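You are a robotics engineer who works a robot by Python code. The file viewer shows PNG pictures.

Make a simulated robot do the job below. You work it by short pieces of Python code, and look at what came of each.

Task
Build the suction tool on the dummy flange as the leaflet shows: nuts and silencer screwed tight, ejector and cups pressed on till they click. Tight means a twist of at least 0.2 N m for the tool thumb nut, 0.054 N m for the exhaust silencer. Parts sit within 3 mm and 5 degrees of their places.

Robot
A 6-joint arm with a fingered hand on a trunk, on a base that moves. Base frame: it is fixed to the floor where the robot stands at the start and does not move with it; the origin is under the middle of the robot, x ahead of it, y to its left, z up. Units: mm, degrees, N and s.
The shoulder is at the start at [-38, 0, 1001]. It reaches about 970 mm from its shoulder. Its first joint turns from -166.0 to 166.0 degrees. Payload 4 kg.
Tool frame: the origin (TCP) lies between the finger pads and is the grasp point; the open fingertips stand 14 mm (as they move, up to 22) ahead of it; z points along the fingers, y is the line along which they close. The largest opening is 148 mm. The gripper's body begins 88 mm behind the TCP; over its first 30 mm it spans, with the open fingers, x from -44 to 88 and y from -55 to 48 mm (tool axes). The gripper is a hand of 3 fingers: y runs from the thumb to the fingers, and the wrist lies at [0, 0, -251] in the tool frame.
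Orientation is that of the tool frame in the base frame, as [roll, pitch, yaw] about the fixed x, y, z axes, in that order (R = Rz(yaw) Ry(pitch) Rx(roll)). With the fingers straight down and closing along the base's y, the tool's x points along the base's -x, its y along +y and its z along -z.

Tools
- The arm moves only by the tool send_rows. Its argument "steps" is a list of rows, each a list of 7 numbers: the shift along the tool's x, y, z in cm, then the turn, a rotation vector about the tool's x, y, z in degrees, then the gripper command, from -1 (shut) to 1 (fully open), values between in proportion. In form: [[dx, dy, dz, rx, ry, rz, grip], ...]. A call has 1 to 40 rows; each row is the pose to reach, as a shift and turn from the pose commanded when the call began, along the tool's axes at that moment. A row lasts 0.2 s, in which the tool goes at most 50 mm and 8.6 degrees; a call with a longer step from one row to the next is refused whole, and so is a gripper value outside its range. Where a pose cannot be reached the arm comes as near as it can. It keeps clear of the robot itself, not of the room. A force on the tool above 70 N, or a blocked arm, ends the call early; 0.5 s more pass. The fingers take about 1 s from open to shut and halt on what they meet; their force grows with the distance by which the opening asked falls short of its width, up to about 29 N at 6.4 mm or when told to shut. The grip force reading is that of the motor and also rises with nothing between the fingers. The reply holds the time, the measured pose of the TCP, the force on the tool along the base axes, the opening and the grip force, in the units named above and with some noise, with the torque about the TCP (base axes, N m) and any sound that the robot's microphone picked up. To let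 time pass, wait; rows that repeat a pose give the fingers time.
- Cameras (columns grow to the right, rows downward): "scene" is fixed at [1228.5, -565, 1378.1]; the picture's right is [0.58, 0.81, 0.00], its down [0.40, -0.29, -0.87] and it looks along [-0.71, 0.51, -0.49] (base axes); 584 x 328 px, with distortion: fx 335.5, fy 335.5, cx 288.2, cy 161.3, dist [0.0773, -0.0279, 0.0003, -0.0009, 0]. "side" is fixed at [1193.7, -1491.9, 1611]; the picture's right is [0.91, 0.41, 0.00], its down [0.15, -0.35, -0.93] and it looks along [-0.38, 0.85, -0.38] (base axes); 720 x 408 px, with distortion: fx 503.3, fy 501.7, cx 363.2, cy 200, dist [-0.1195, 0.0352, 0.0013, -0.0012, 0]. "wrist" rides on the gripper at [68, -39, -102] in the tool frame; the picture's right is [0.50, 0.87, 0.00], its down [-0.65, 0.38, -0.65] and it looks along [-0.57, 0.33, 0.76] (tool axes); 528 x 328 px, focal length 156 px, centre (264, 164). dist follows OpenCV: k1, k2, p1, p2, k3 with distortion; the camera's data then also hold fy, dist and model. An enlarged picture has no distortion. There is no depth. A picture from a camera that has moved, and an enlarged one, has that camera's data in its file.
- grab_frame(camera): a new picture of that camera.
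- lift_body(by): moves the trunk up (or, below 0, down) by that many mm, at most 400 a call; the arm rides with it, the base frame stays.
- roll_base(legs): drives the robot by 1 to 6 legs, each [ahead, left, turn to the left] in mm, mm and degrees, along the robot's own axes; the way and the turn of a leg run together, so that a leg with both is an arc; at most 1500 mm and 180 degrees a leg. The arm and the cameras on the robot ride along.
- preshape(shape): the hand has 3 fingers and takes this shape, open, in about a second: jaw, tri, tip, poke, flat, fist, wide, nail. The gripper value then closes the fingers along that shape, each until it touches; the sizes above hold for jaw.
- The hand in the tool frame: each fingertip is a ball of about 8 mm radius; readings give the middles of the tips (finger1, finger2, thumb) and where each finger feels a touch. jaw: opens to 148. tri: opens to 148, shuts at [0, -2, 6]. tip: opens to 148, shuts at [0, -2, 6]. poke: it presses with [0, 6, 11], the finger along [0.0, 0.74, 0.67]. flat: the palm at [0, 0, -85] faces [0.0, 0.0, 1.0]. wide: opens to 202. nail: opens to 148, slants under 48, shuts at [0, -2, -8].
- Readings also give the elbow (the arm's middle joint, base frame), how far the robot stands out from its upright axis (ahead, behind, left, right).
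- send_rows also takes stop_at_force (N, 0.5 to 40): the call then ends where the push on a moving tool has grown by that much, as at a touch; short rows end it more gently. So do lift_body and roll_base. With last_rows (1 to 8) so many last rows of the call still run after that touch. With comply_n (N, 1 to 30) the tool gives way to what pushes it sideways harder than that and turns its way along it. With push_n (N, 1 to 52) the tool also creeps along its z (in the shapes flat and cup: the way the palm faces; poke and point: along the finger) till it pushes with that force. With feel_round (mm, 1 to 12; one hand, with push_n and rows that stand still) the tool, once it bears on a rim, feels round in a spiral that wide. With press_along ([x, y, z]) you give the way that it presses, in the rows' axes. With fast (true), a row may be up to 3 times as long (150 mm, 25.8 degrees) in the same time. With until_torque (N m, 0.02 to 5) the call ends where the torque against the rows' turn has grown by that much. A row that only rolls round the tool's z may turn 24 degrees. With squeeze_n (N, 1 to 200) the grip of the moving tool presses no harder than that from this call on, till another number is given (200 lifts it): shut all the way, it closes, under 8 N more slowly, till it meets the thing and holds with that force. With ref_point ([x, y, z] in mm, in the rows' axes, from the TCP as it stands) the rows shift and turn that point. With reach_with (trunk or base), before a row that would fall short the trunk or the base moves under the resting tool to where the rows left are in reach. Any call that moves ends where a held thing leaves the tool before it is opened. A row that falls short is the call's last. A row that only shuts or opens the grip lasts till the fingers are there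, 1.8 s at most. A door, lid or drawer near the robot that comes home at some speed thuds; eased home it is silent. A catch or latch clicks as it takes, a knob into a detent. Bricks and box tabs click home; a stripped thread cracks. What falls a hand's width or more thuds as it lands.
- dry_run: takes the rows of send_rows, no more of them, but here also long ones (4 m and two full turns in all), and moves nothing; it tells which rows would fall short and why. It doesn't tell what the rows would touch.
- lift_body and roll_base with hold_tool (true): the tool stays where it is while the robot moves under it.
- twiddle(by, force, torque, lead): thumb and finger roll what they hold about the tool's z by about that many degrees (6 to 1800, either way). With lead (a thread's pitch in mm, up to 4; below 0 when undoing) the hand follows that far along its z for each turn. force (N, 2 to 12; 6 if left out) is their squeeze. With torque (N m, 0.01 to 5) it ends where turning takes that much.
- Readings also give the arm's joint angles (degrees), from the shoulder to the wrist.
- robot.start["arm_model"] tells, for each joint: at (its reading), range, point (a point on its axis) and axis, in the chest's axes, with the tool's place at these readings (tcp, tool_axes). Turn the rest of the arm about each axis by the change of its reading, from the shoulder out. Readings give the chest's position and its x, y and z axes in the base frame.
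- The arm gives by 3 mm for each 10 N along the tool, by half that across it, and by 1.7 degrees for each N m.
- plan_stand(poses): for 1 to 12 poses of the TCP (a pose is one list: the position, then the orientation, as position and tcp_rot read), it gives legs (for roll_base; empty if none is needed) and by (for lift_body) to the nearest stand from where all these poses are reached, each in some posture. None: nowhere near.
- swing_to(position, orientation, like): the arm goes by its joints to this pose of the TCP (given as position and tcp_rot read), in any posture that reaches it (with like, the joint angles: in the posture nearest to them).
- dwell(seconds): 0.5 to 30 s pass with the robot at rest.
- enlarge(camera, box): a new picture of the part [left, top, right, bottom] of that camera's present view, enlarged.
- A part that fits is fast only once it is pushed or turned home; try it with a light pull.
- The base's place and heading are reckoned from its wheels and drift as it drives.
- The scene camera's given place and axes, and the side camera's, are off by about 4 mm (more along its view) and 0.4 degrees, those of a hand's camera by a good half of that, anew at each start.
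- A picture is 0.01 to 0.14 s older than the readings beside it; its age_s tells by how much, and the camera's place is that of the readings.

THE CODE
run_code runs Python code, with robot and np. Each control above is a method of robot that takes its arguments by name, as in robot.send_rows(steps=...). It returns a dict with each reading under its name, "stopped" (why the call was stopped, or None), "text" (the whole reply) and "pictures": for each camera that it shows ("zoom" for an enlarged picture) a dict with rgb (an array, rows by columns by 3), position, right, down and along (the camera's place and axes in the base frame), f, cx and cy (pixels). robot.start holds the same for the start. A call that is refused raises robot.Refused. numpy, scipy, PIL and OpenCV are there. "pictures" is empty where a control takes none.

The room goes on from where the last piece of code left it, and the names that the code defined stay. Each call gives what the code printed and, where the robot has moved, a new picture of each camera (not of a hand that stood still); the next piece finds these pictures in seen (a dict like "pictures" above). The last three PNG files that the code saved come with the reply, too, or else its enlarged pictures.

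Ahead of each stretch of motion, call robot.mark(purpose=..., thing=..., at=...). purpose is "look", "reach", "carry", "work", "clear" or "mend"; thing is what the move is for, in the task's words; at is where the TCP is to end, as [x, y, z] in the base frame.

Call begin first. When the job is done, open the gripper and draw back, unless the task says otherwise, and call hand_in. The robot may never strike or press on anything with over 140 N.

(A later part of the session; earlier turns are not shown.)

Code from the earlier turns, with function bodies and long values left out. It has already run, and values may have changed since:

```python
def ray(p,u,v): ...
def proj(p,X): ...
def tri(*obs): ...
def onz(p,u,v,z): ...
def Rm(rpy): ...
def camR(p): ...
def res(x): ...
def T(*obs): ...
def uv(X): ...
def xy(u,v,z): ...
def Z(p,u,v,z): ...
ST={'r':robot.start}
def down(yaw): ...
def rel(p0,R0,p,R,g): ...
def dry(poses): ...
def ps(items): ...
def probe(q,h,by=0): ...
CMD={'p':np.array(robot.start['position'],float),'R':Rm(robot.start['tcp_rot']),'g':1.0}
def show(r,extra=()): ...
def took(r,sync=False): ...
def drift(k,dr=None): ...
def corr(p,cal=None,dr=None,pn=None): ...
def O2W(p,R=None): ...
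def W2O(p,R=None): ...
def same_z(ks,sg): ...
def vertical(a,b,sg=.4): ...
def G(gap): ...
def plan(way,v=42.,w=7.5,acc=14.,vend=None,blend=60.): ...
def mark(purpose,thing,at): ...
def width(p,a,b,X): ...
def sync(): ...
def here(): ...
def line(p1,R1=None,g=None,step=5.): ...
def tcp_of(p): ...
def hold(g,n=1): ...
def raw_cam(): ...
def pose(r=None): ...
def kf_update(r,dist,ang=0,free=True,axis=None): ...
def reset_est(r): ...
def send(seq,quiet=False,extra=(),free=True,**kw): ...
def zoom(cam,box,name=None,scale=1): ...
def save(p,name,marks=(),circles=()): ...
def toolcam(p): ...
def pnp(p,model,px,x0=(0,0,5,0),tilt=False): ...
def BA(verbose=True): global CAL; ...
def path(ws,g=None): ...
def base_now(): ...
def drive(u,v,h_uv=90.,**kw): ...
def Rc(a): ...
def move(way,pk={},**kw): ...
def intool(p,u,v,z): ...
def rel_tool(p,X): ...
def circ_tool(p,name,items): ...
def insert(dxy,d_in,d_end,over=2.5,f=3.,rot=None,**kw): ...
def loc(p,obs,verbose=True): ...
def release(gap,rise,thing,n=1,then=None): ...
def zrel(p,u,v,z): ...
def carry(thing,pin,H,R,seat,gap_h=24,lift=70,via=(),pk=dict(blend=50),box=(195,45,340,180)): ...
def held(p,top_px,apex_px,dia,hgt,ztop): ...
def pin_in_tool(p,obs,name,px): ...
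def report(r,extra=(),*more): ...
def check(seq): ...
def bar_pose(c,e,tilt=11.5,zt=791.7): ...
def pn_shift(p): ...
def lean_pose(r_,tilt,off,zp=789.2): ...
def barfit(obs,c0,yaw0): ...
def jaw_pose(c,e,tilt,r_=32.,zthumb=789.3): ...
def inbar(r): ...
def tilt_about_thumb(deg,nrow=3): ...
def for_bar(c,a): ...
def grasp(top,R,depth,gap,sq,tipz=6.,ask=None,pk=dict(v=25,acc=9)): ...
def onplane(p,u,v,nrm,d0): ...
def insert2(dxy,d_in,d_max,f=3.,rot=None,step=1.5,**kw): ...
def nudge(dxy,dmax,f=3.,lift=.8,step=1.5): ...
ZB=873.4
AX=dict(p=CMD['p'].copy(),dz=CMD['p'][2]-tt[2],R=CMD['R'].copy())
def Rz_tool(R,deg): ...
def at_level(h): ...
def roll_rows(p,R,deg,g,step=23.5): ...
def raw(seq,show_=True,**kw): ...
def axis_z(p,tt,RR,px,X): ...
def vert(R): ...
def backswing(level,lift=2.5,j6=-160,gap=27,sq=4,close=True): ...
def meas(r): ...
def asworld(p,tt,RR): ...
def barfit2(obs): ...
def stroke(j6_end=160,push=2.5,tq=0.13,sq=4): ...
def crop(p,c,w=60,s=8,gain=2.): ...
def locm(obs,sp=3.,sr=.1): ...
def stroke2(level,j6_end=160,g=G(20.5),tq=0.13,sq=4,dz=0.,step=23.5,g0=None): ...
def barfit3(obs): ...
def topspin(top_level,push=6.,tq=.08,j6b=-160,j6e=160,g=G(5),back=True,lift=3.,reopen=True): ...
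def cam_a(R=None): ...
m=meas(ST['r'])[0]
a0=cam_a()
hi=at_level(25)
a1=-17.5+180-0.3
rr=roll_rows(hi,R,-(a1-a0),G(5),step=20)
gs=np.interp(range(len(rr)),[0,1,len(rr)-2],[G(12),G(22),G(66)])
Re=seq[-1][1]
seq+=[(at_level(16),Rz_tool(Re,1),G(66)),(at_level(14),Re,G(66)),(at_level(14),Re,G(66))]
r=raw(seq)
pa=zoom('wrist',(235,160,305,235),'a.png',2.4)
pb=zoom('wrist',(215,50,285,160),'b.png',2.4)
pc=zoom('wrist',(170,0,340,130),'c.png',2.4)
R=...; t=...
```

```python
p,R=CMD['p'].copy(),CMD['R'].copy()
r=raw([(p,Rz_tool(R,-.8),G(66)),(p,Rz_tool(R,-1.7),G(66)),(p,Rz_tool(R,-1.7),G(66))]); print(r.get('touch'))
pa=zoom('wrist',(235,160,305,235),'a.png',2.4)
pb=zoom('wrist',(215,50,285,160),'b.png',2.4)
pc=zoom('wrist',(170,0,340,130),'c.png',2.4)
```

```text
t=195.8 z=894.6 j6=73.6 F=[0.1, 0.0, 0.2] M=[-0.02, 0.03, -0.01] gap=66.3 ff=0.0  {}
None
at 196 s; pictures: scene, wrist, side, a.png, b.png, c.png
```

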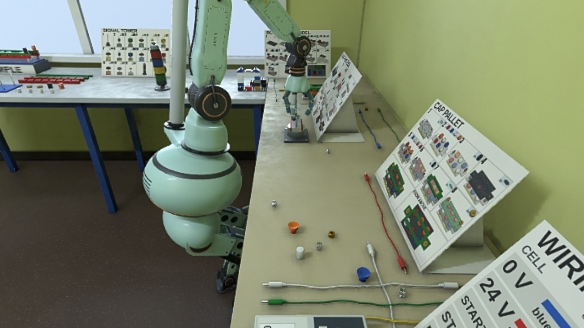

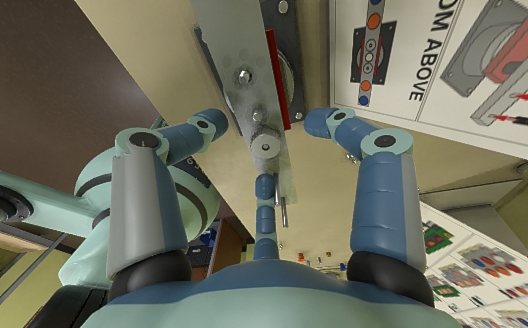

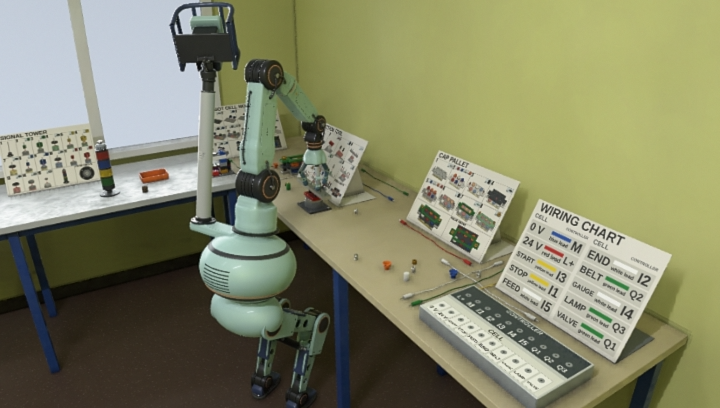

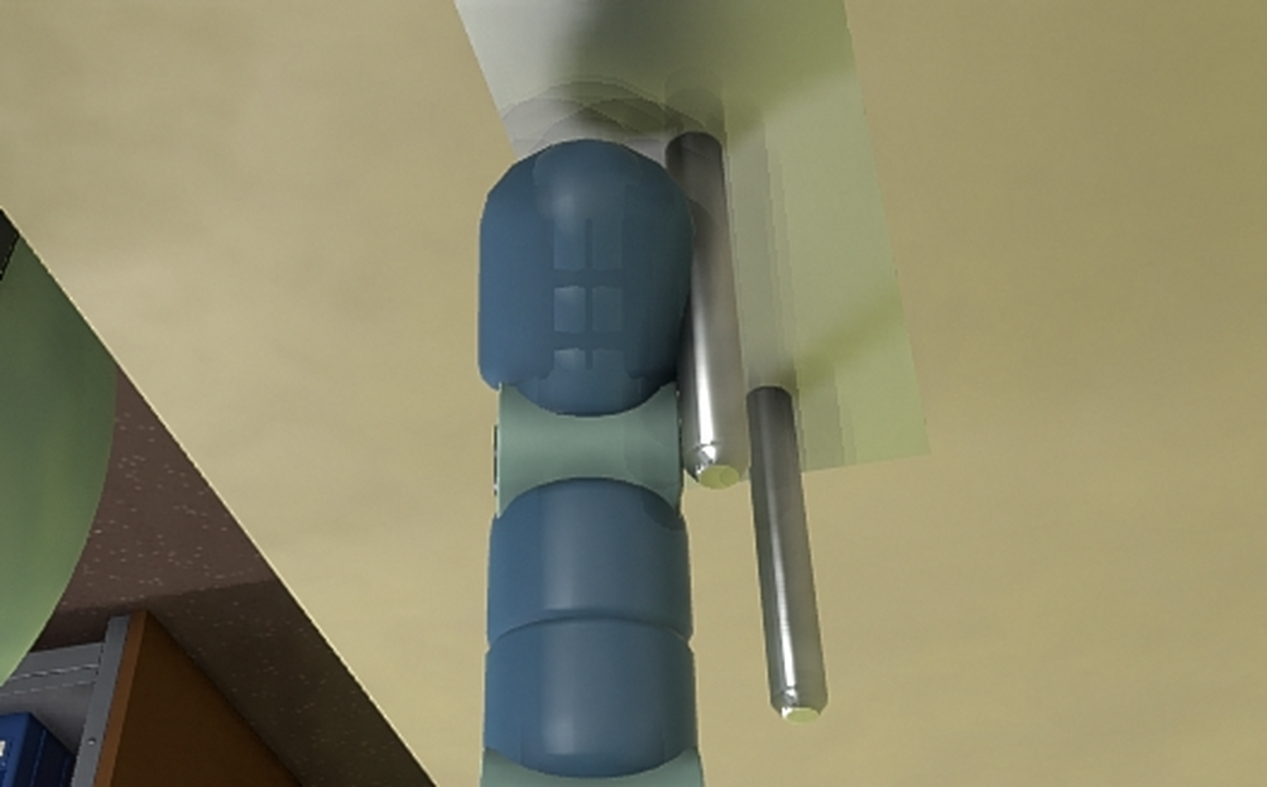

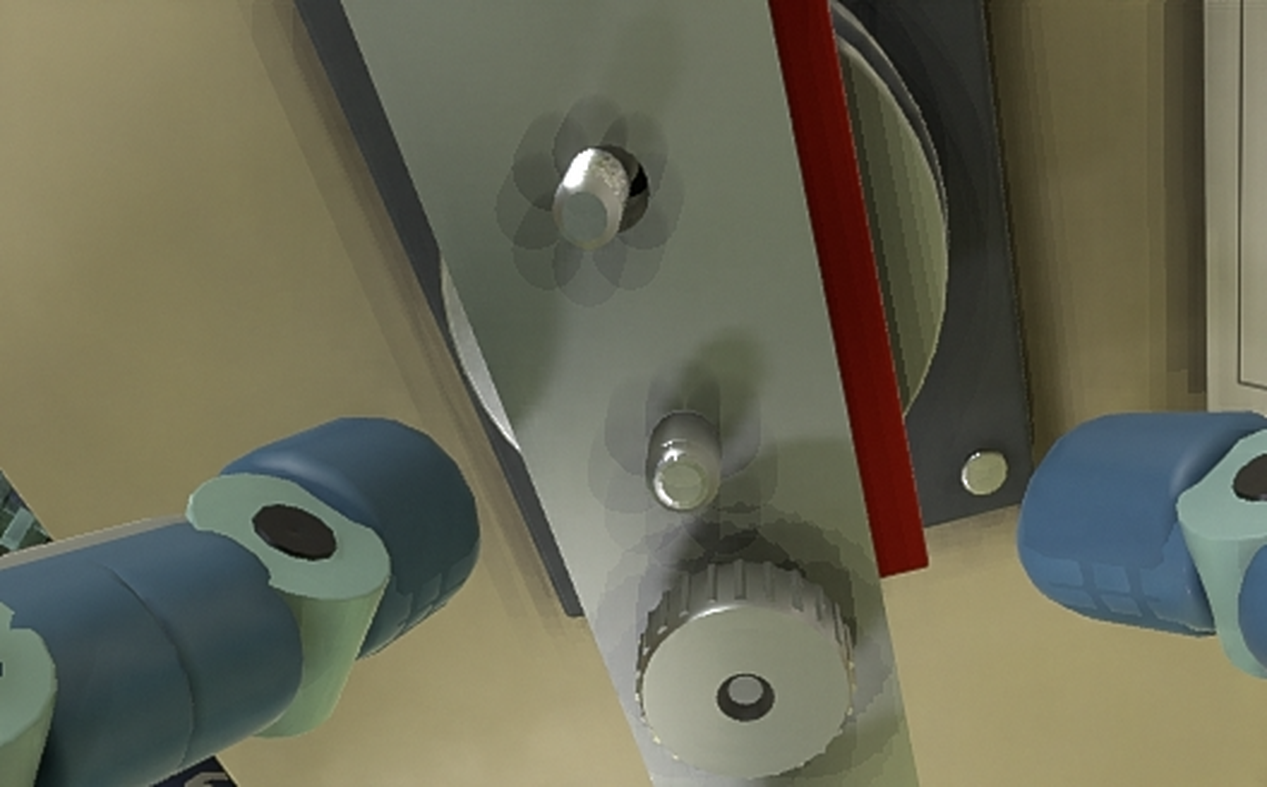

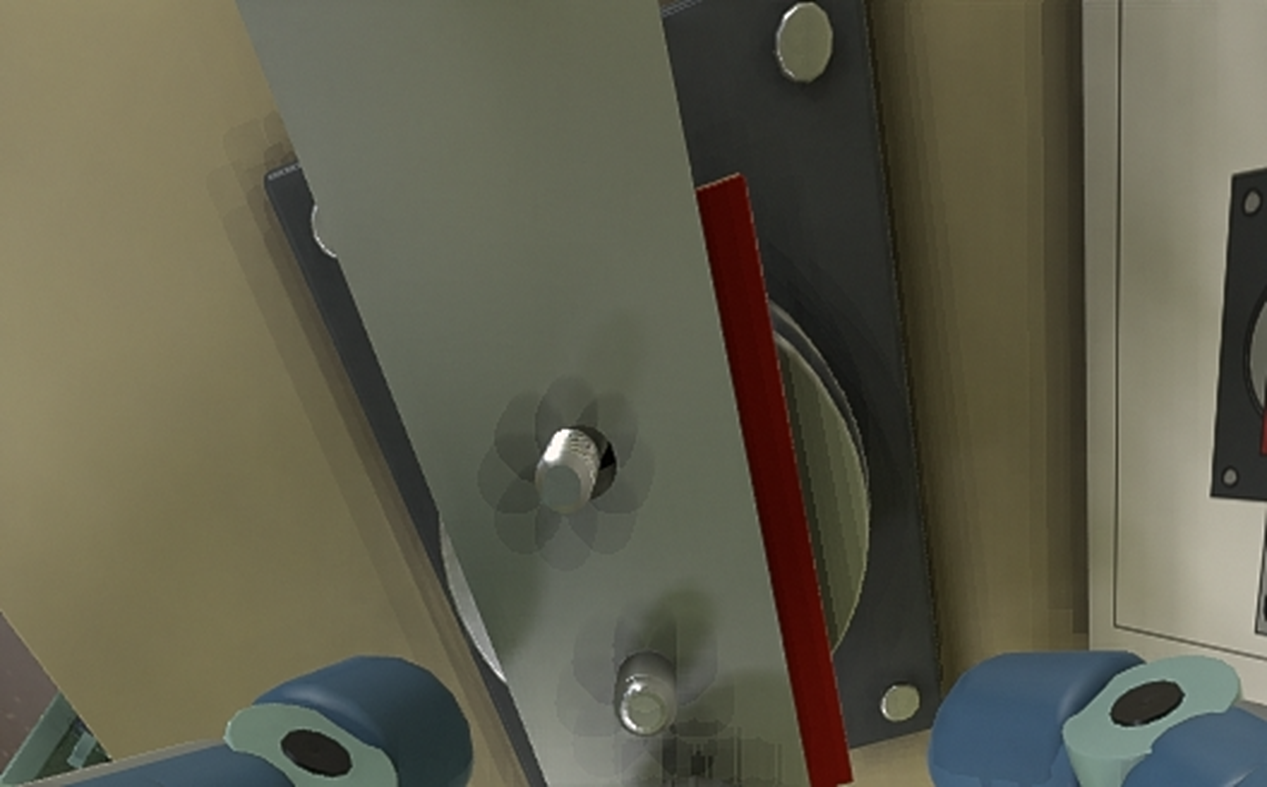

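```python
p,R=CMD['p'].copy(),CMD['R'].copy()
r=raw([(p,Rz_tool(R,-.8),G(66)),(p,Rz_tool(R,-1.7),G(66)),(p,Rz_tool(R,-1.7),G(66))]); print(r.get('touch'))
pa=zoom('wrist',(235,160,305,235),'a.png',2.4)
pb=zoom('wrist',(215,50,285,160),'b.png',2.4)
pc=zoom('wrist',(170,0,340,130),'c.png',2.4)
```

```text
t=196.5 z=893.9 j6=71.9 F=[-0.3, -1.1, 1.1] M=[-0.03, -0.03, -0.01] gap=66.3 ff=0.1  {'touch': [None, [-37.3, 29.0, -1.3], None]}
[None, [-37.3, 29.0, -1.3], None]
at 197 s; pictures: scene, wrist, side, a.png, b.png, c.png
```

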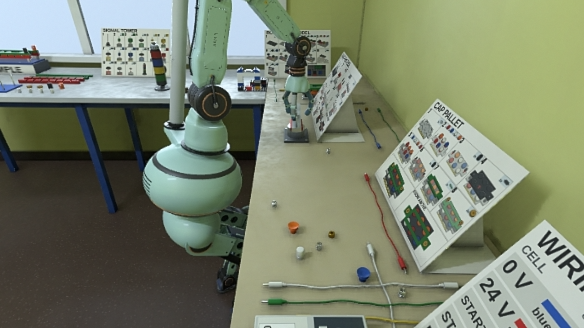

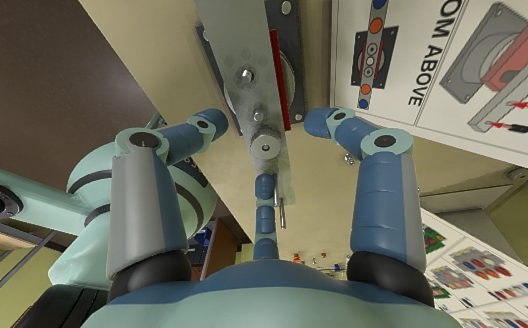

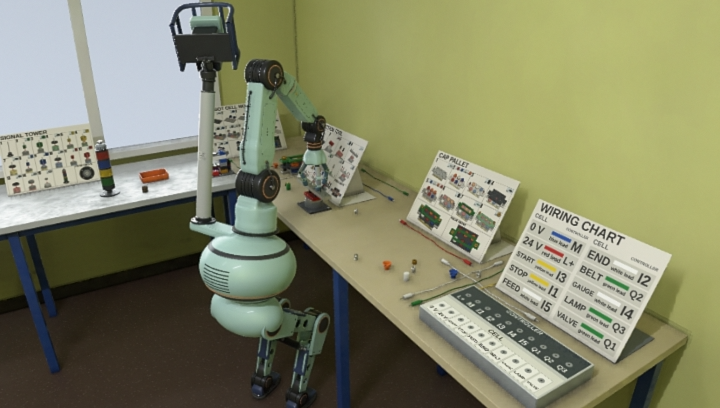

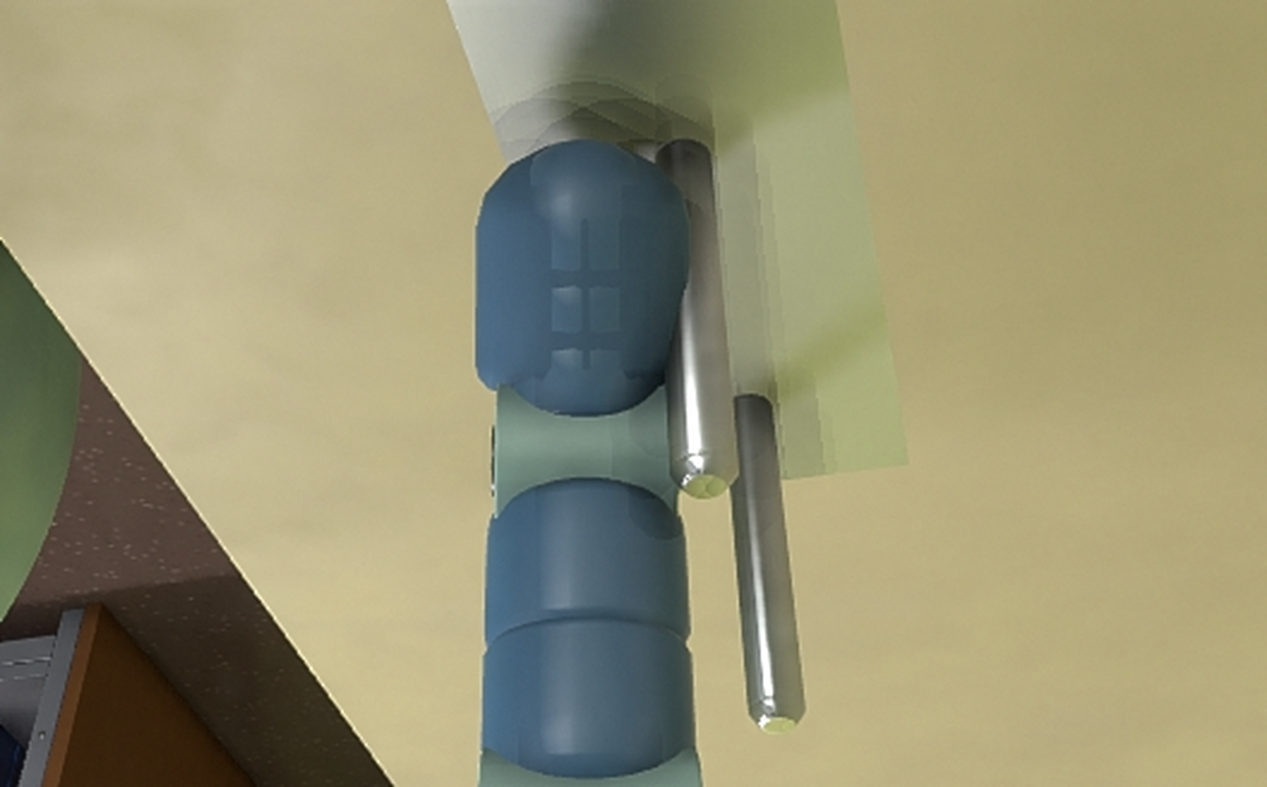

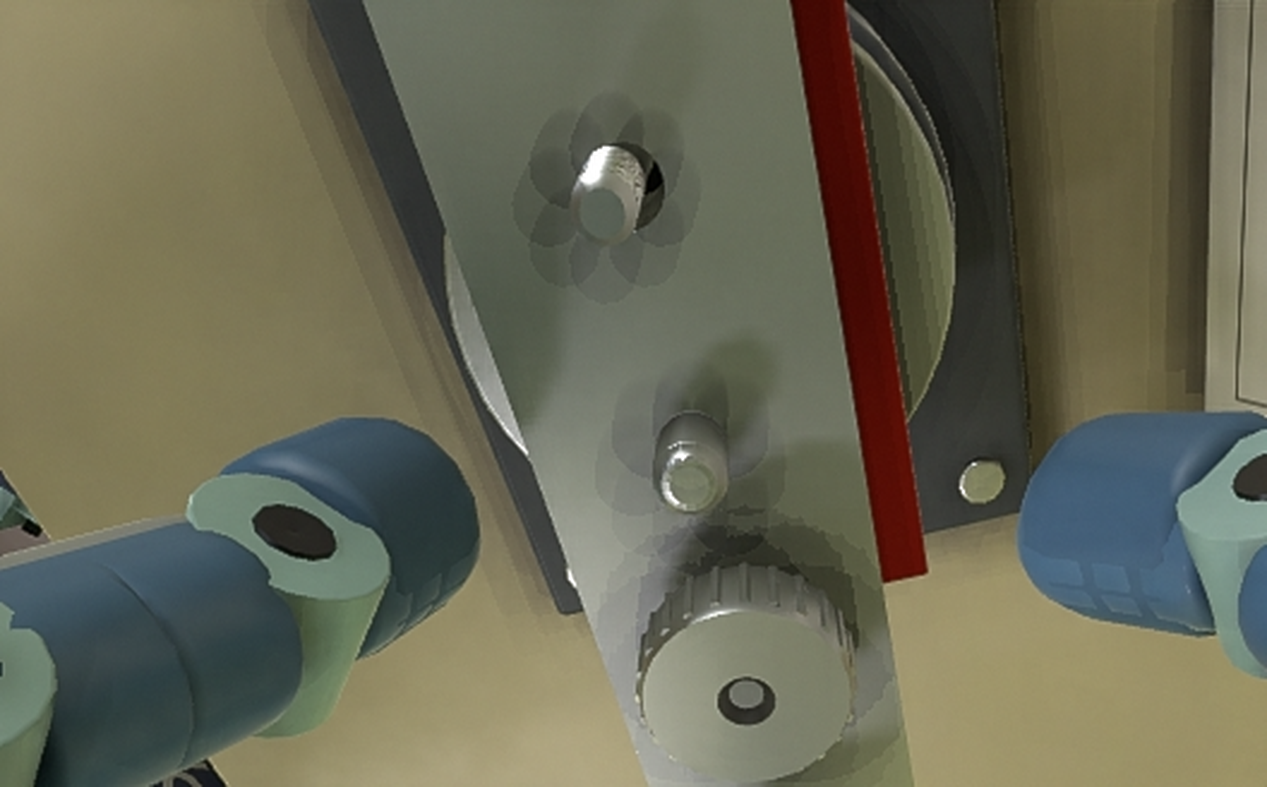

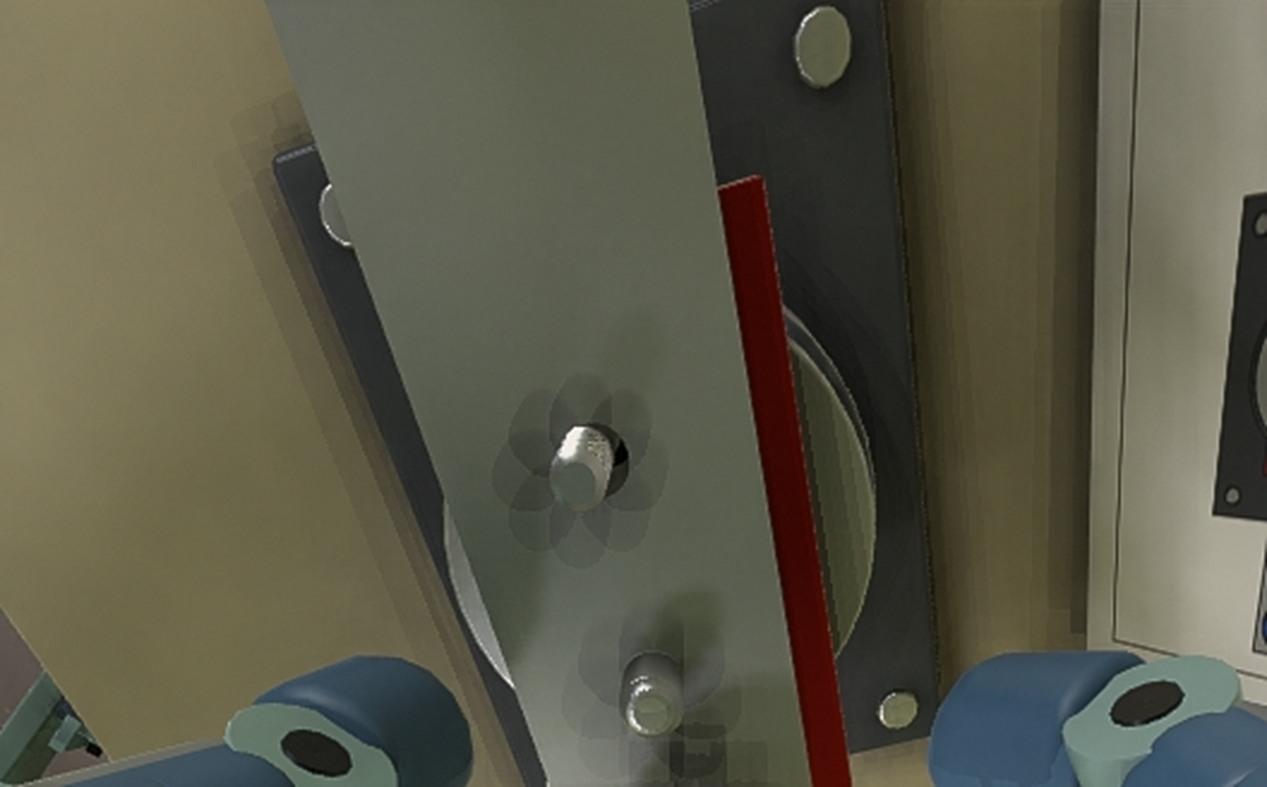

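```python
p,R=CMD['p'].copy(),CMD['R'].copy()
r=raw([(p,Rz_tool(R,-1.),G(66)),(p,Rz_tool(R,-2.),G(66)),(p,Rz_tool(R,-2.),G(66))]); print(r.get('touch'))
pa=zoom('wrist',(235,160,305,235),'a.png',2.4)
pb=zoom('wrist',(215,50,285,160),'b.png',2.4)
pc=zoom('wrist',(170,0,340,130),'c.png',2.4)
```

```text
t=197.3 z=893.5 j6=69.9 F=[-0.9, -0.8, -0.2] M=[-0.01, 0.0, -0.07] gap=66.4 ff=0.1  {'touch': [None, [-37.4, 28.8, -0.8], None]}
[None, [-37.4, 28.8, -0.8], None]
at 197 s; pictures: scene, wrist, side, a.png, b.png, c.png
```

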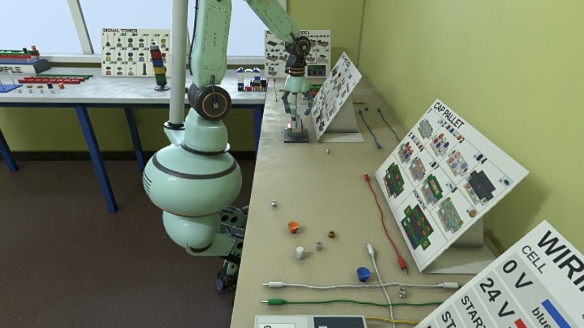

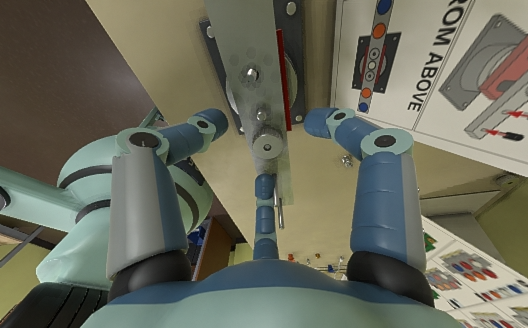

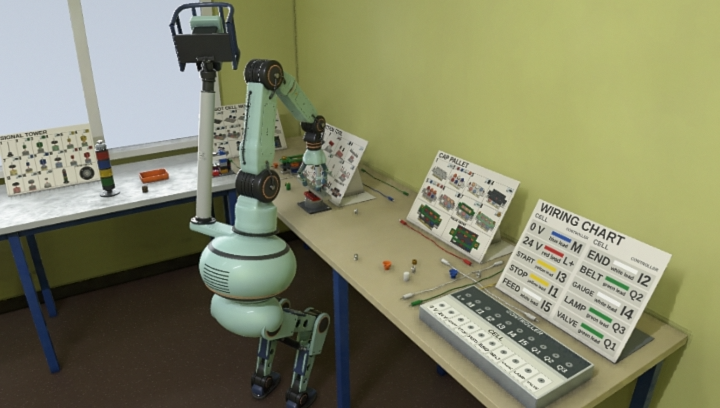

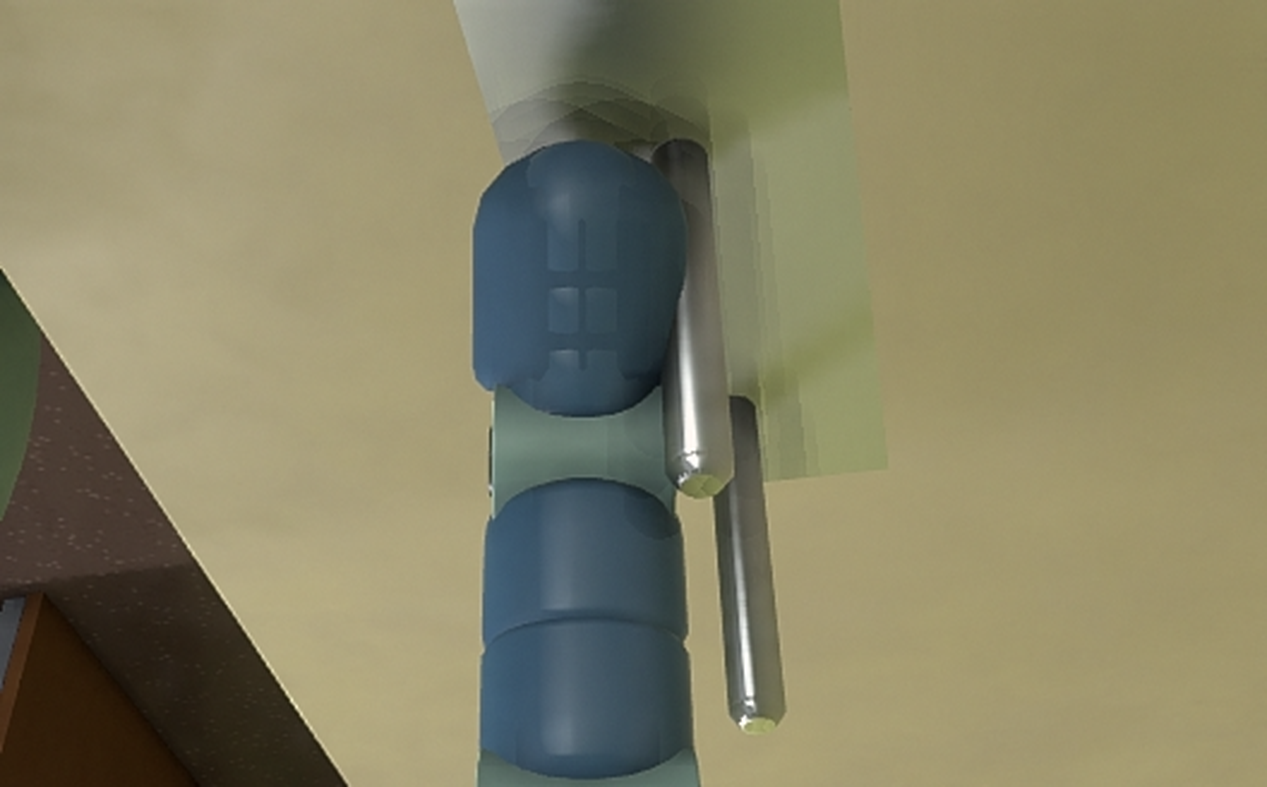

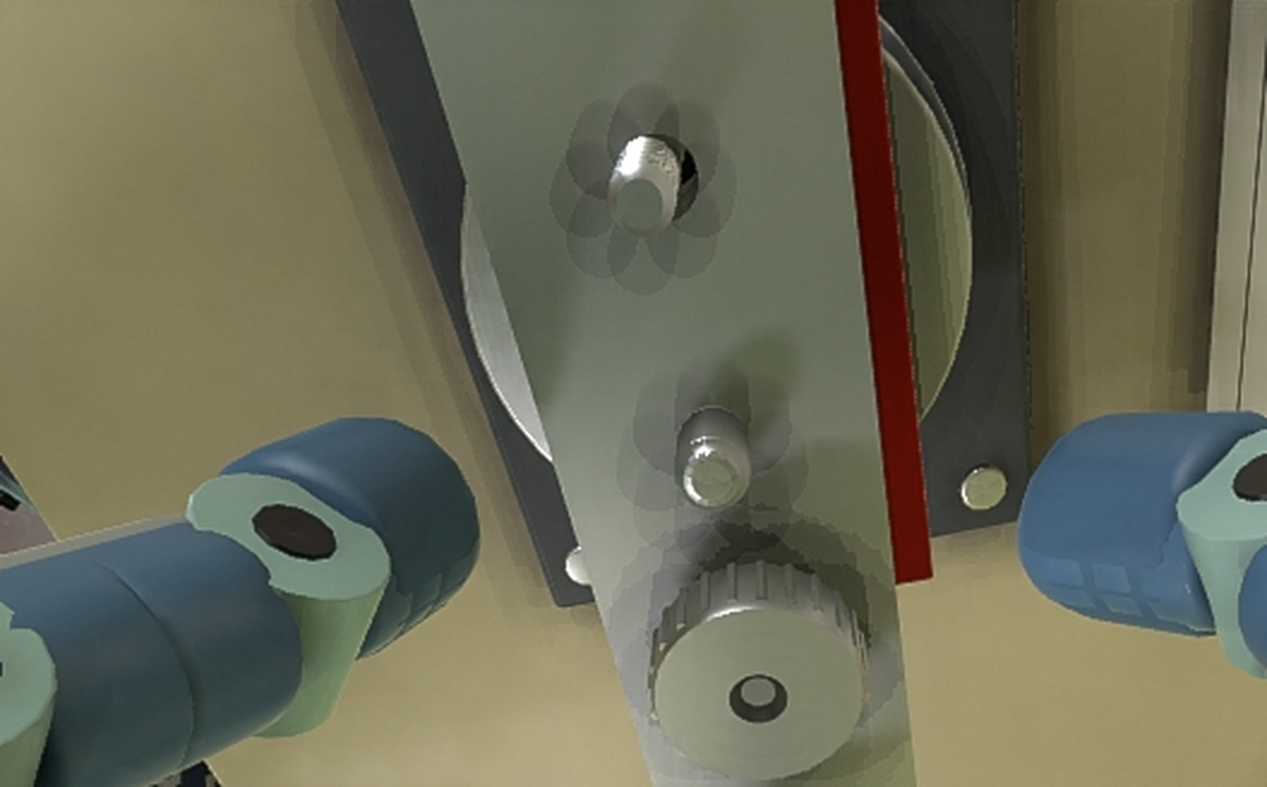

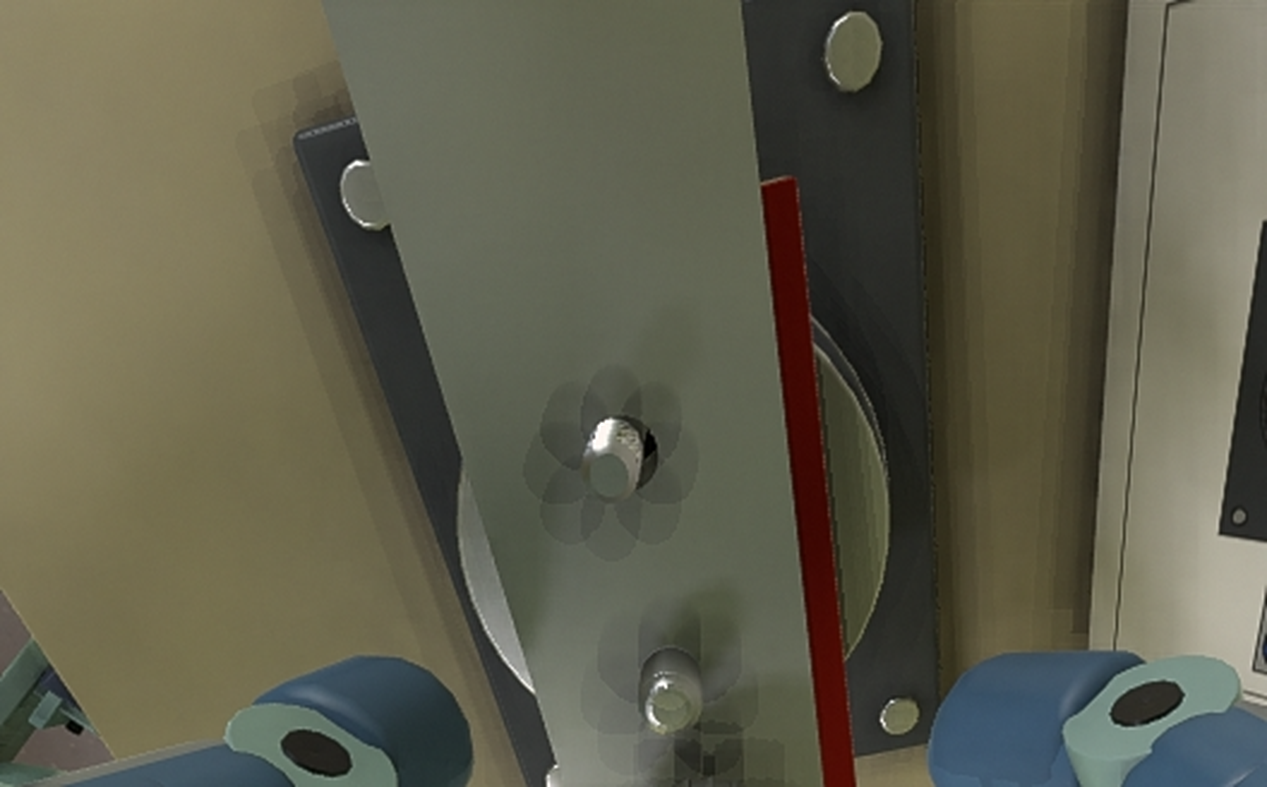

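```python
p,R=CMD['p'].copy(),CMD['R'].copy()
r=raw([(p,Rz_tool(R,-.9),G(66)),(p,Rz_tool(R,-1.8),G(66)),(p,Rz_tool(R,-1.8),G(66))]); print(r.get('touch'))
pa=zoom('wrist',(235,160,305,235),'a.png',2.4)
pb=zoom('wrist',(215,50,285,160),'b.png',2.4)
pc=zoom('wrist',(170,0,340,130),'c.png',2.4)
```

```text
t=198.2 z=893.5 j6=68.0 F=[-1.2, -0.6, 0.6] M=[0.05, 0.01, -0.09] gap=66.4 ff=0.0  {'touch': [None, [-37.4, 28.2, -1.0], None]}
[None, [-37.4, 28.2, -1.0], None]
at 198 s; pictures: scene, wrist, side, a.png, b.png, c.png
```

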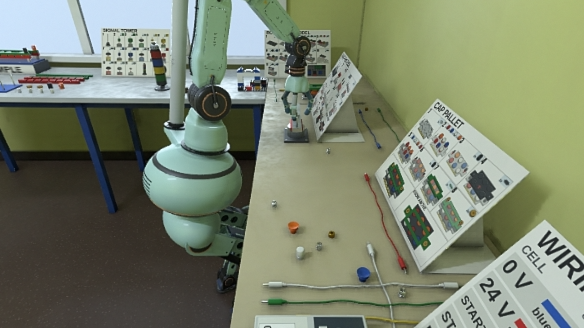

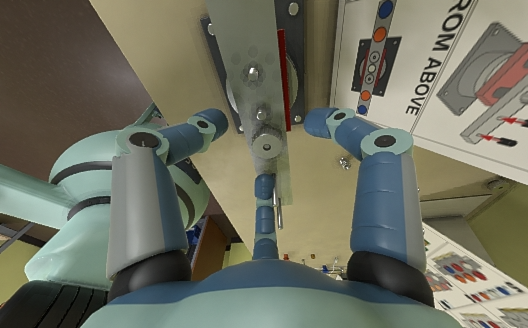

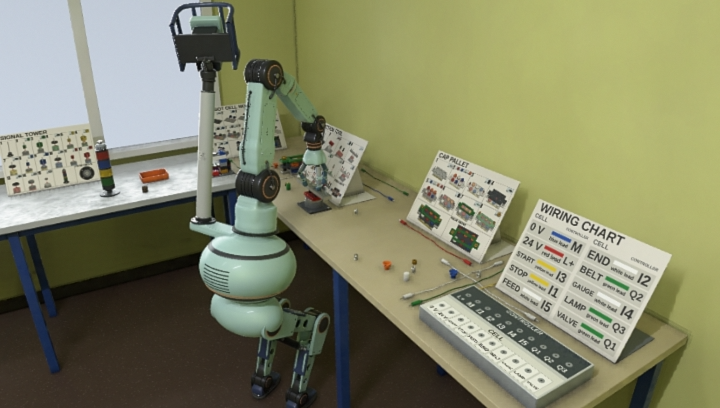

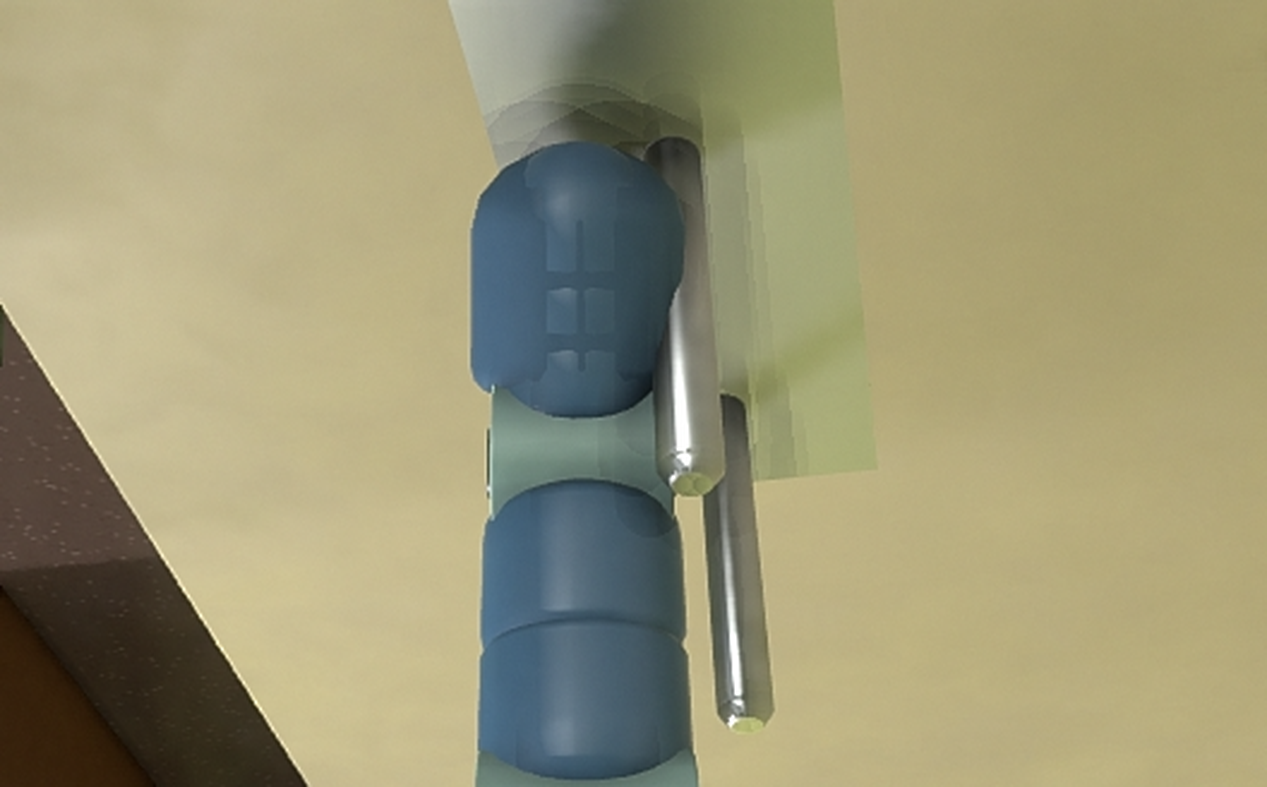

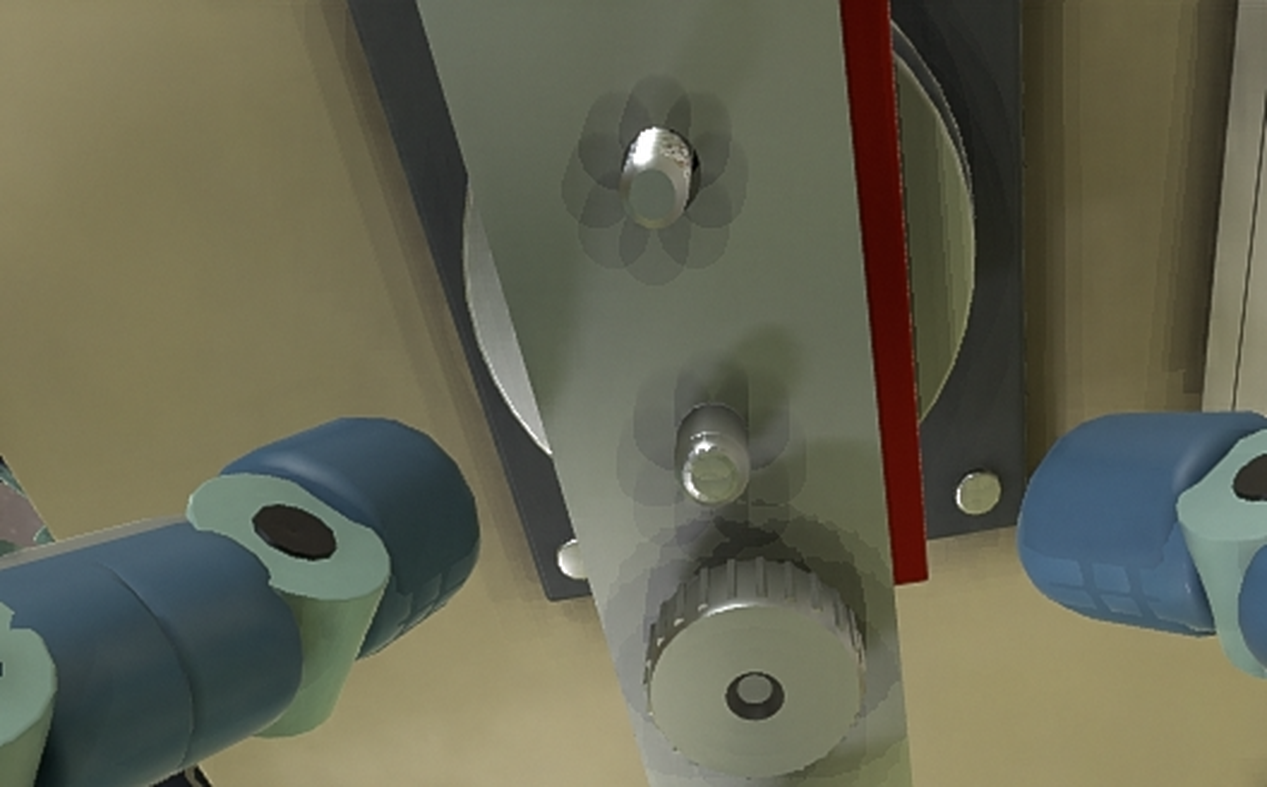

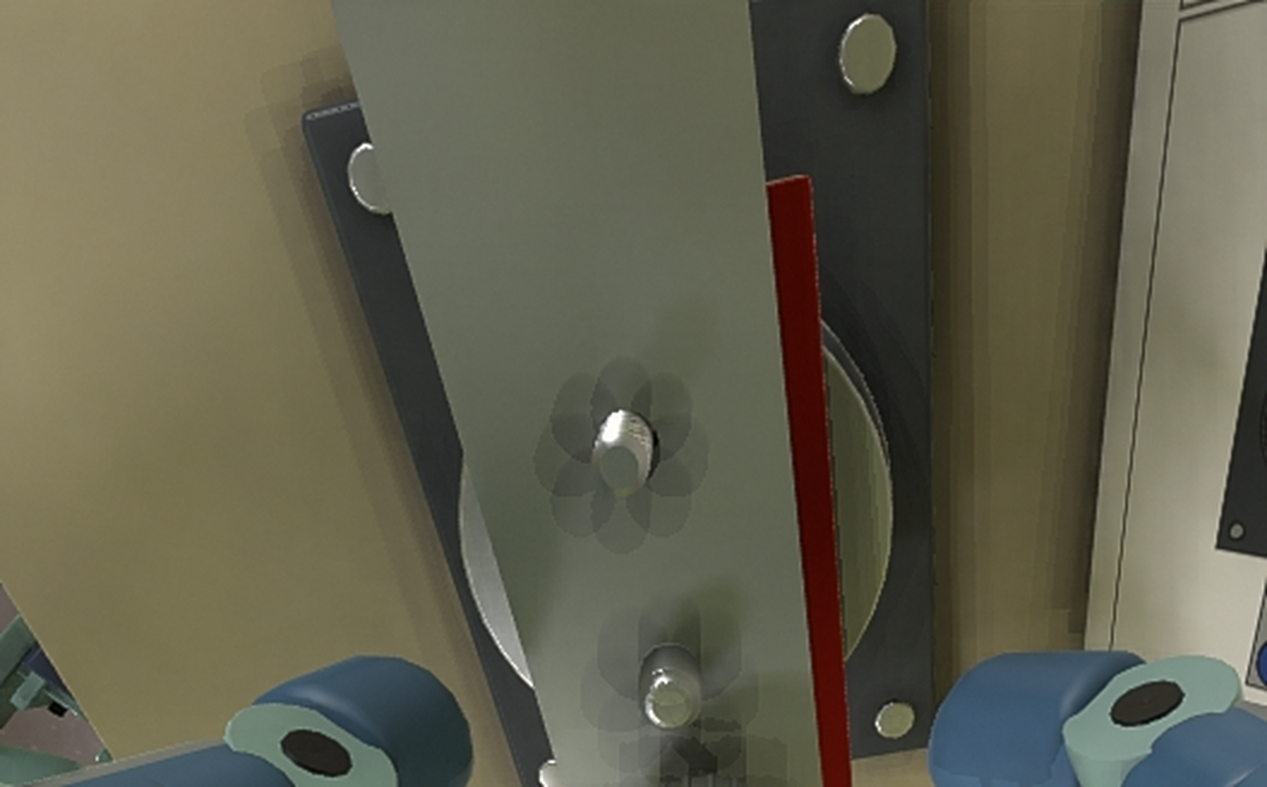

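```python
t,R=locm([(pc,{'boltFL':(867,54),'boltFR':(895,719)}),(pb,{'studLtop':(654,195),'studRtop':(755,688)})],sr=np.array([.1,.1,.6]))
x=barfit3([(asworld(pa,t,R),{'s2':(691,485),'s2b':(673,155),'s1':(745,725),'cmR':(877,468)}),(asworld(pb,t,R),{'hp':(661,172),'nip':(711,476)})])
print(uv(O2W(meas(ST['r'])[0])),uv(O2W(CMD['p'])),cam_a())
```

```text
loc [ 83.5  283.35 893.04] true-est [ 0.19 -2.01 -0.36] rot [-0.14 -0.12 -0.11] res [-0.4  0.2 -1.3  1.4  0.3 -0.7  0.5  0.1]
bar centre-studs [ 0.78 -0.28] z 874.63 yaw -0.24 rms 3.68 ends v [np.float64(0.8), np.float64(-1.3)]
[ 82.73 283.31 893.05] [ 82.2 284.9 893.4] 169.39999999999998
at 198 s; pictures: none, as the robot has not moved
```

```python
R=vert(CMD['R']); mark('work','tool thumb nut',O2W(at_level(11)))
R1=Rz_tool(R,3.)
r=raw([(at_level(13.5),Rz_tool(R,2.),G(60)),(at_level(11.5),R1,G(40)),(at_level(11),R1,G(28)),(at_level(11),R1,-1.),(at_level(11),R1,-1.)],squeeze_n=20)
print(r['fingertips'],cam_a())
pb0=zoom('wrist',(225,105,305,175),'b.png',2.4)
def tighten(deg,step,tq,**kw):
    p,R=CMD['p'].copy(),CMD['R'].copy(); n=int(round(deg/step))
    r=raw([(p,Rz_tool(R,step*(i+1)),-1.) for i in range(n)],until_torque=tq,**kw)
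    if r['stopped']: CMD['p']=meas(r)[0]
    print(r['fingertips'],cam_a()); return r
```

```text
t=199.9 z=892.0 j6=70.7 F=[0.5, 0.1, 0.9] M=[0.0, 0.0, 0.0] gap=29.4 ff=9.9 stopped in row 4: the held thing left the tool; the commanded pose is now the measured one {'touch': [[11.2, 6.3, 4.9], [-11.0, 4.7, 5.3], [-0.1, -12.5, 5.0]]}
[[16.0, 8.3, 3.9], [-16.0, 9.2, 4.1], [-0.1, -18.7, 3.8]] 166.70932952570013
at 200 s; pictures: scene, wrist, side, b.png
```

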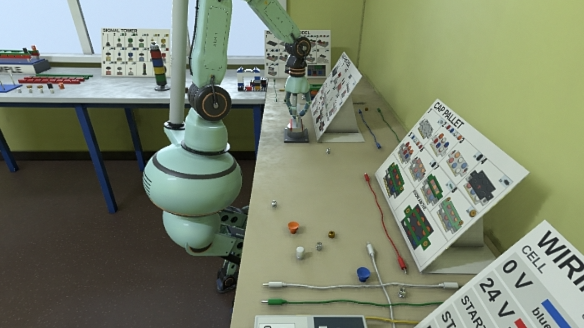

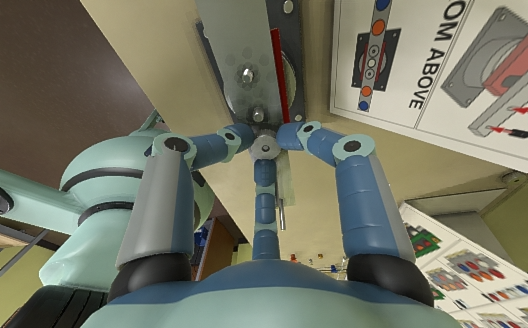

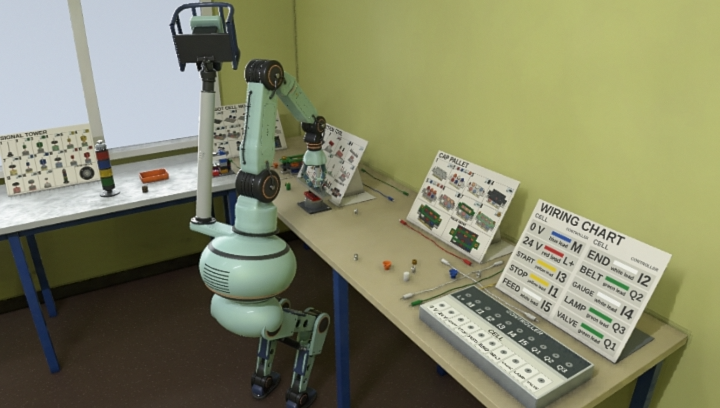

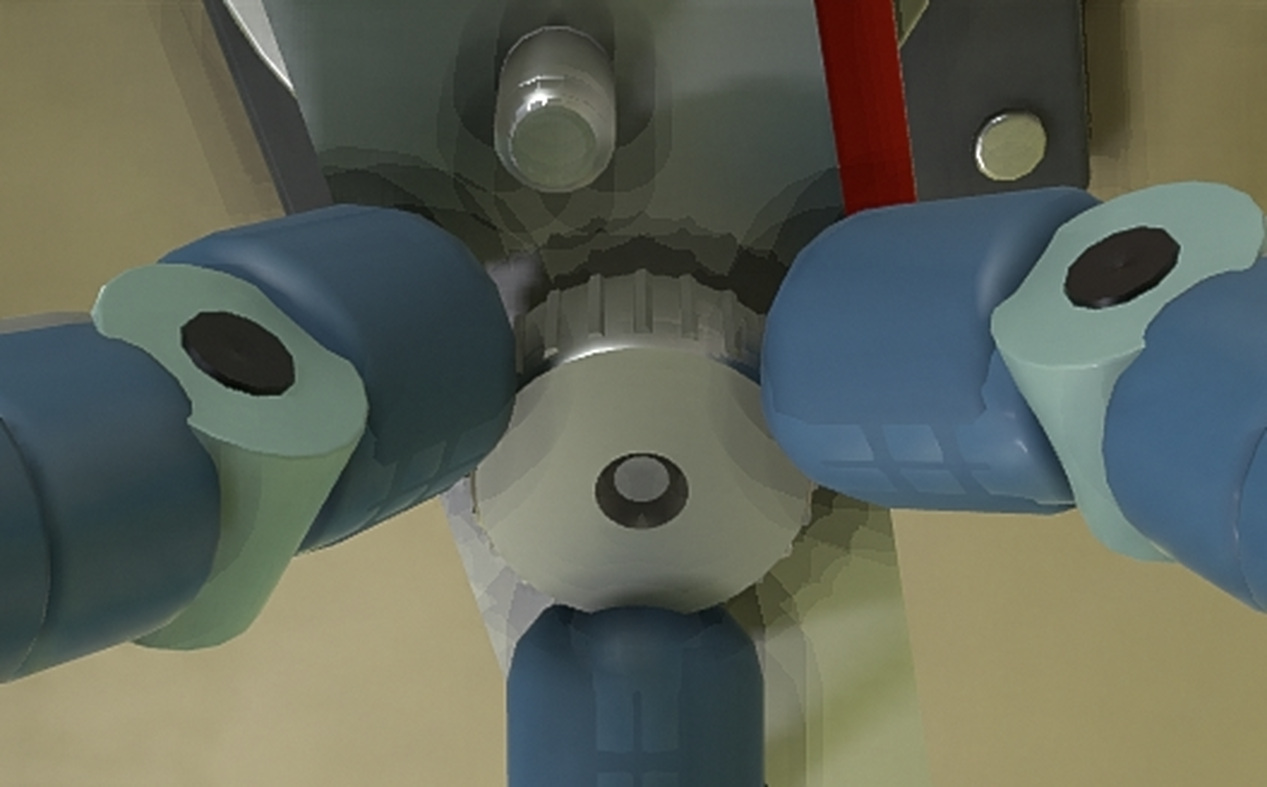

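```python
m=meas(ST['r'])[0]; print(uv(O2W(m))); CMD['p']=m
R=vert(CMD['R']); p=np.r_[m[:2],ZB+6+9.8]
r=raw([(m,R,G(36)),(p,R,G(36)),(p,R,G(30)),(p,R,-1.),(p,R,-1.)],squeeze_n=20)
if r['stopped']: CMD['p']=meas(r)[0]
print(r['fingertips'],cam_a())
pb0=zoom('wrist',(225,105,305,175),'b.png',2.4)
```

```text
[ 82.97 284.24 891.55]
t=201.9 z=888.6 j6=70.6 F=[0.2, -0.1, -0.5] M=[0.01, 0.0, -0.04] gap=30.6 ff=19.8  {'mean force': [0.85, -0.54, 0.08], 'touch': [[10.6, 6.3, 2.8], [-10.1, 4.9, 4.0], [0.9, -13.1, 3.8]]}
[[15.2, 9.5, 2.2], [-15.3, 7.4, 3.2], [0.0, -18.5, 2.9]] 166.70932952570013
at 202 s; pictures: scene, wrist, side, b.png
```

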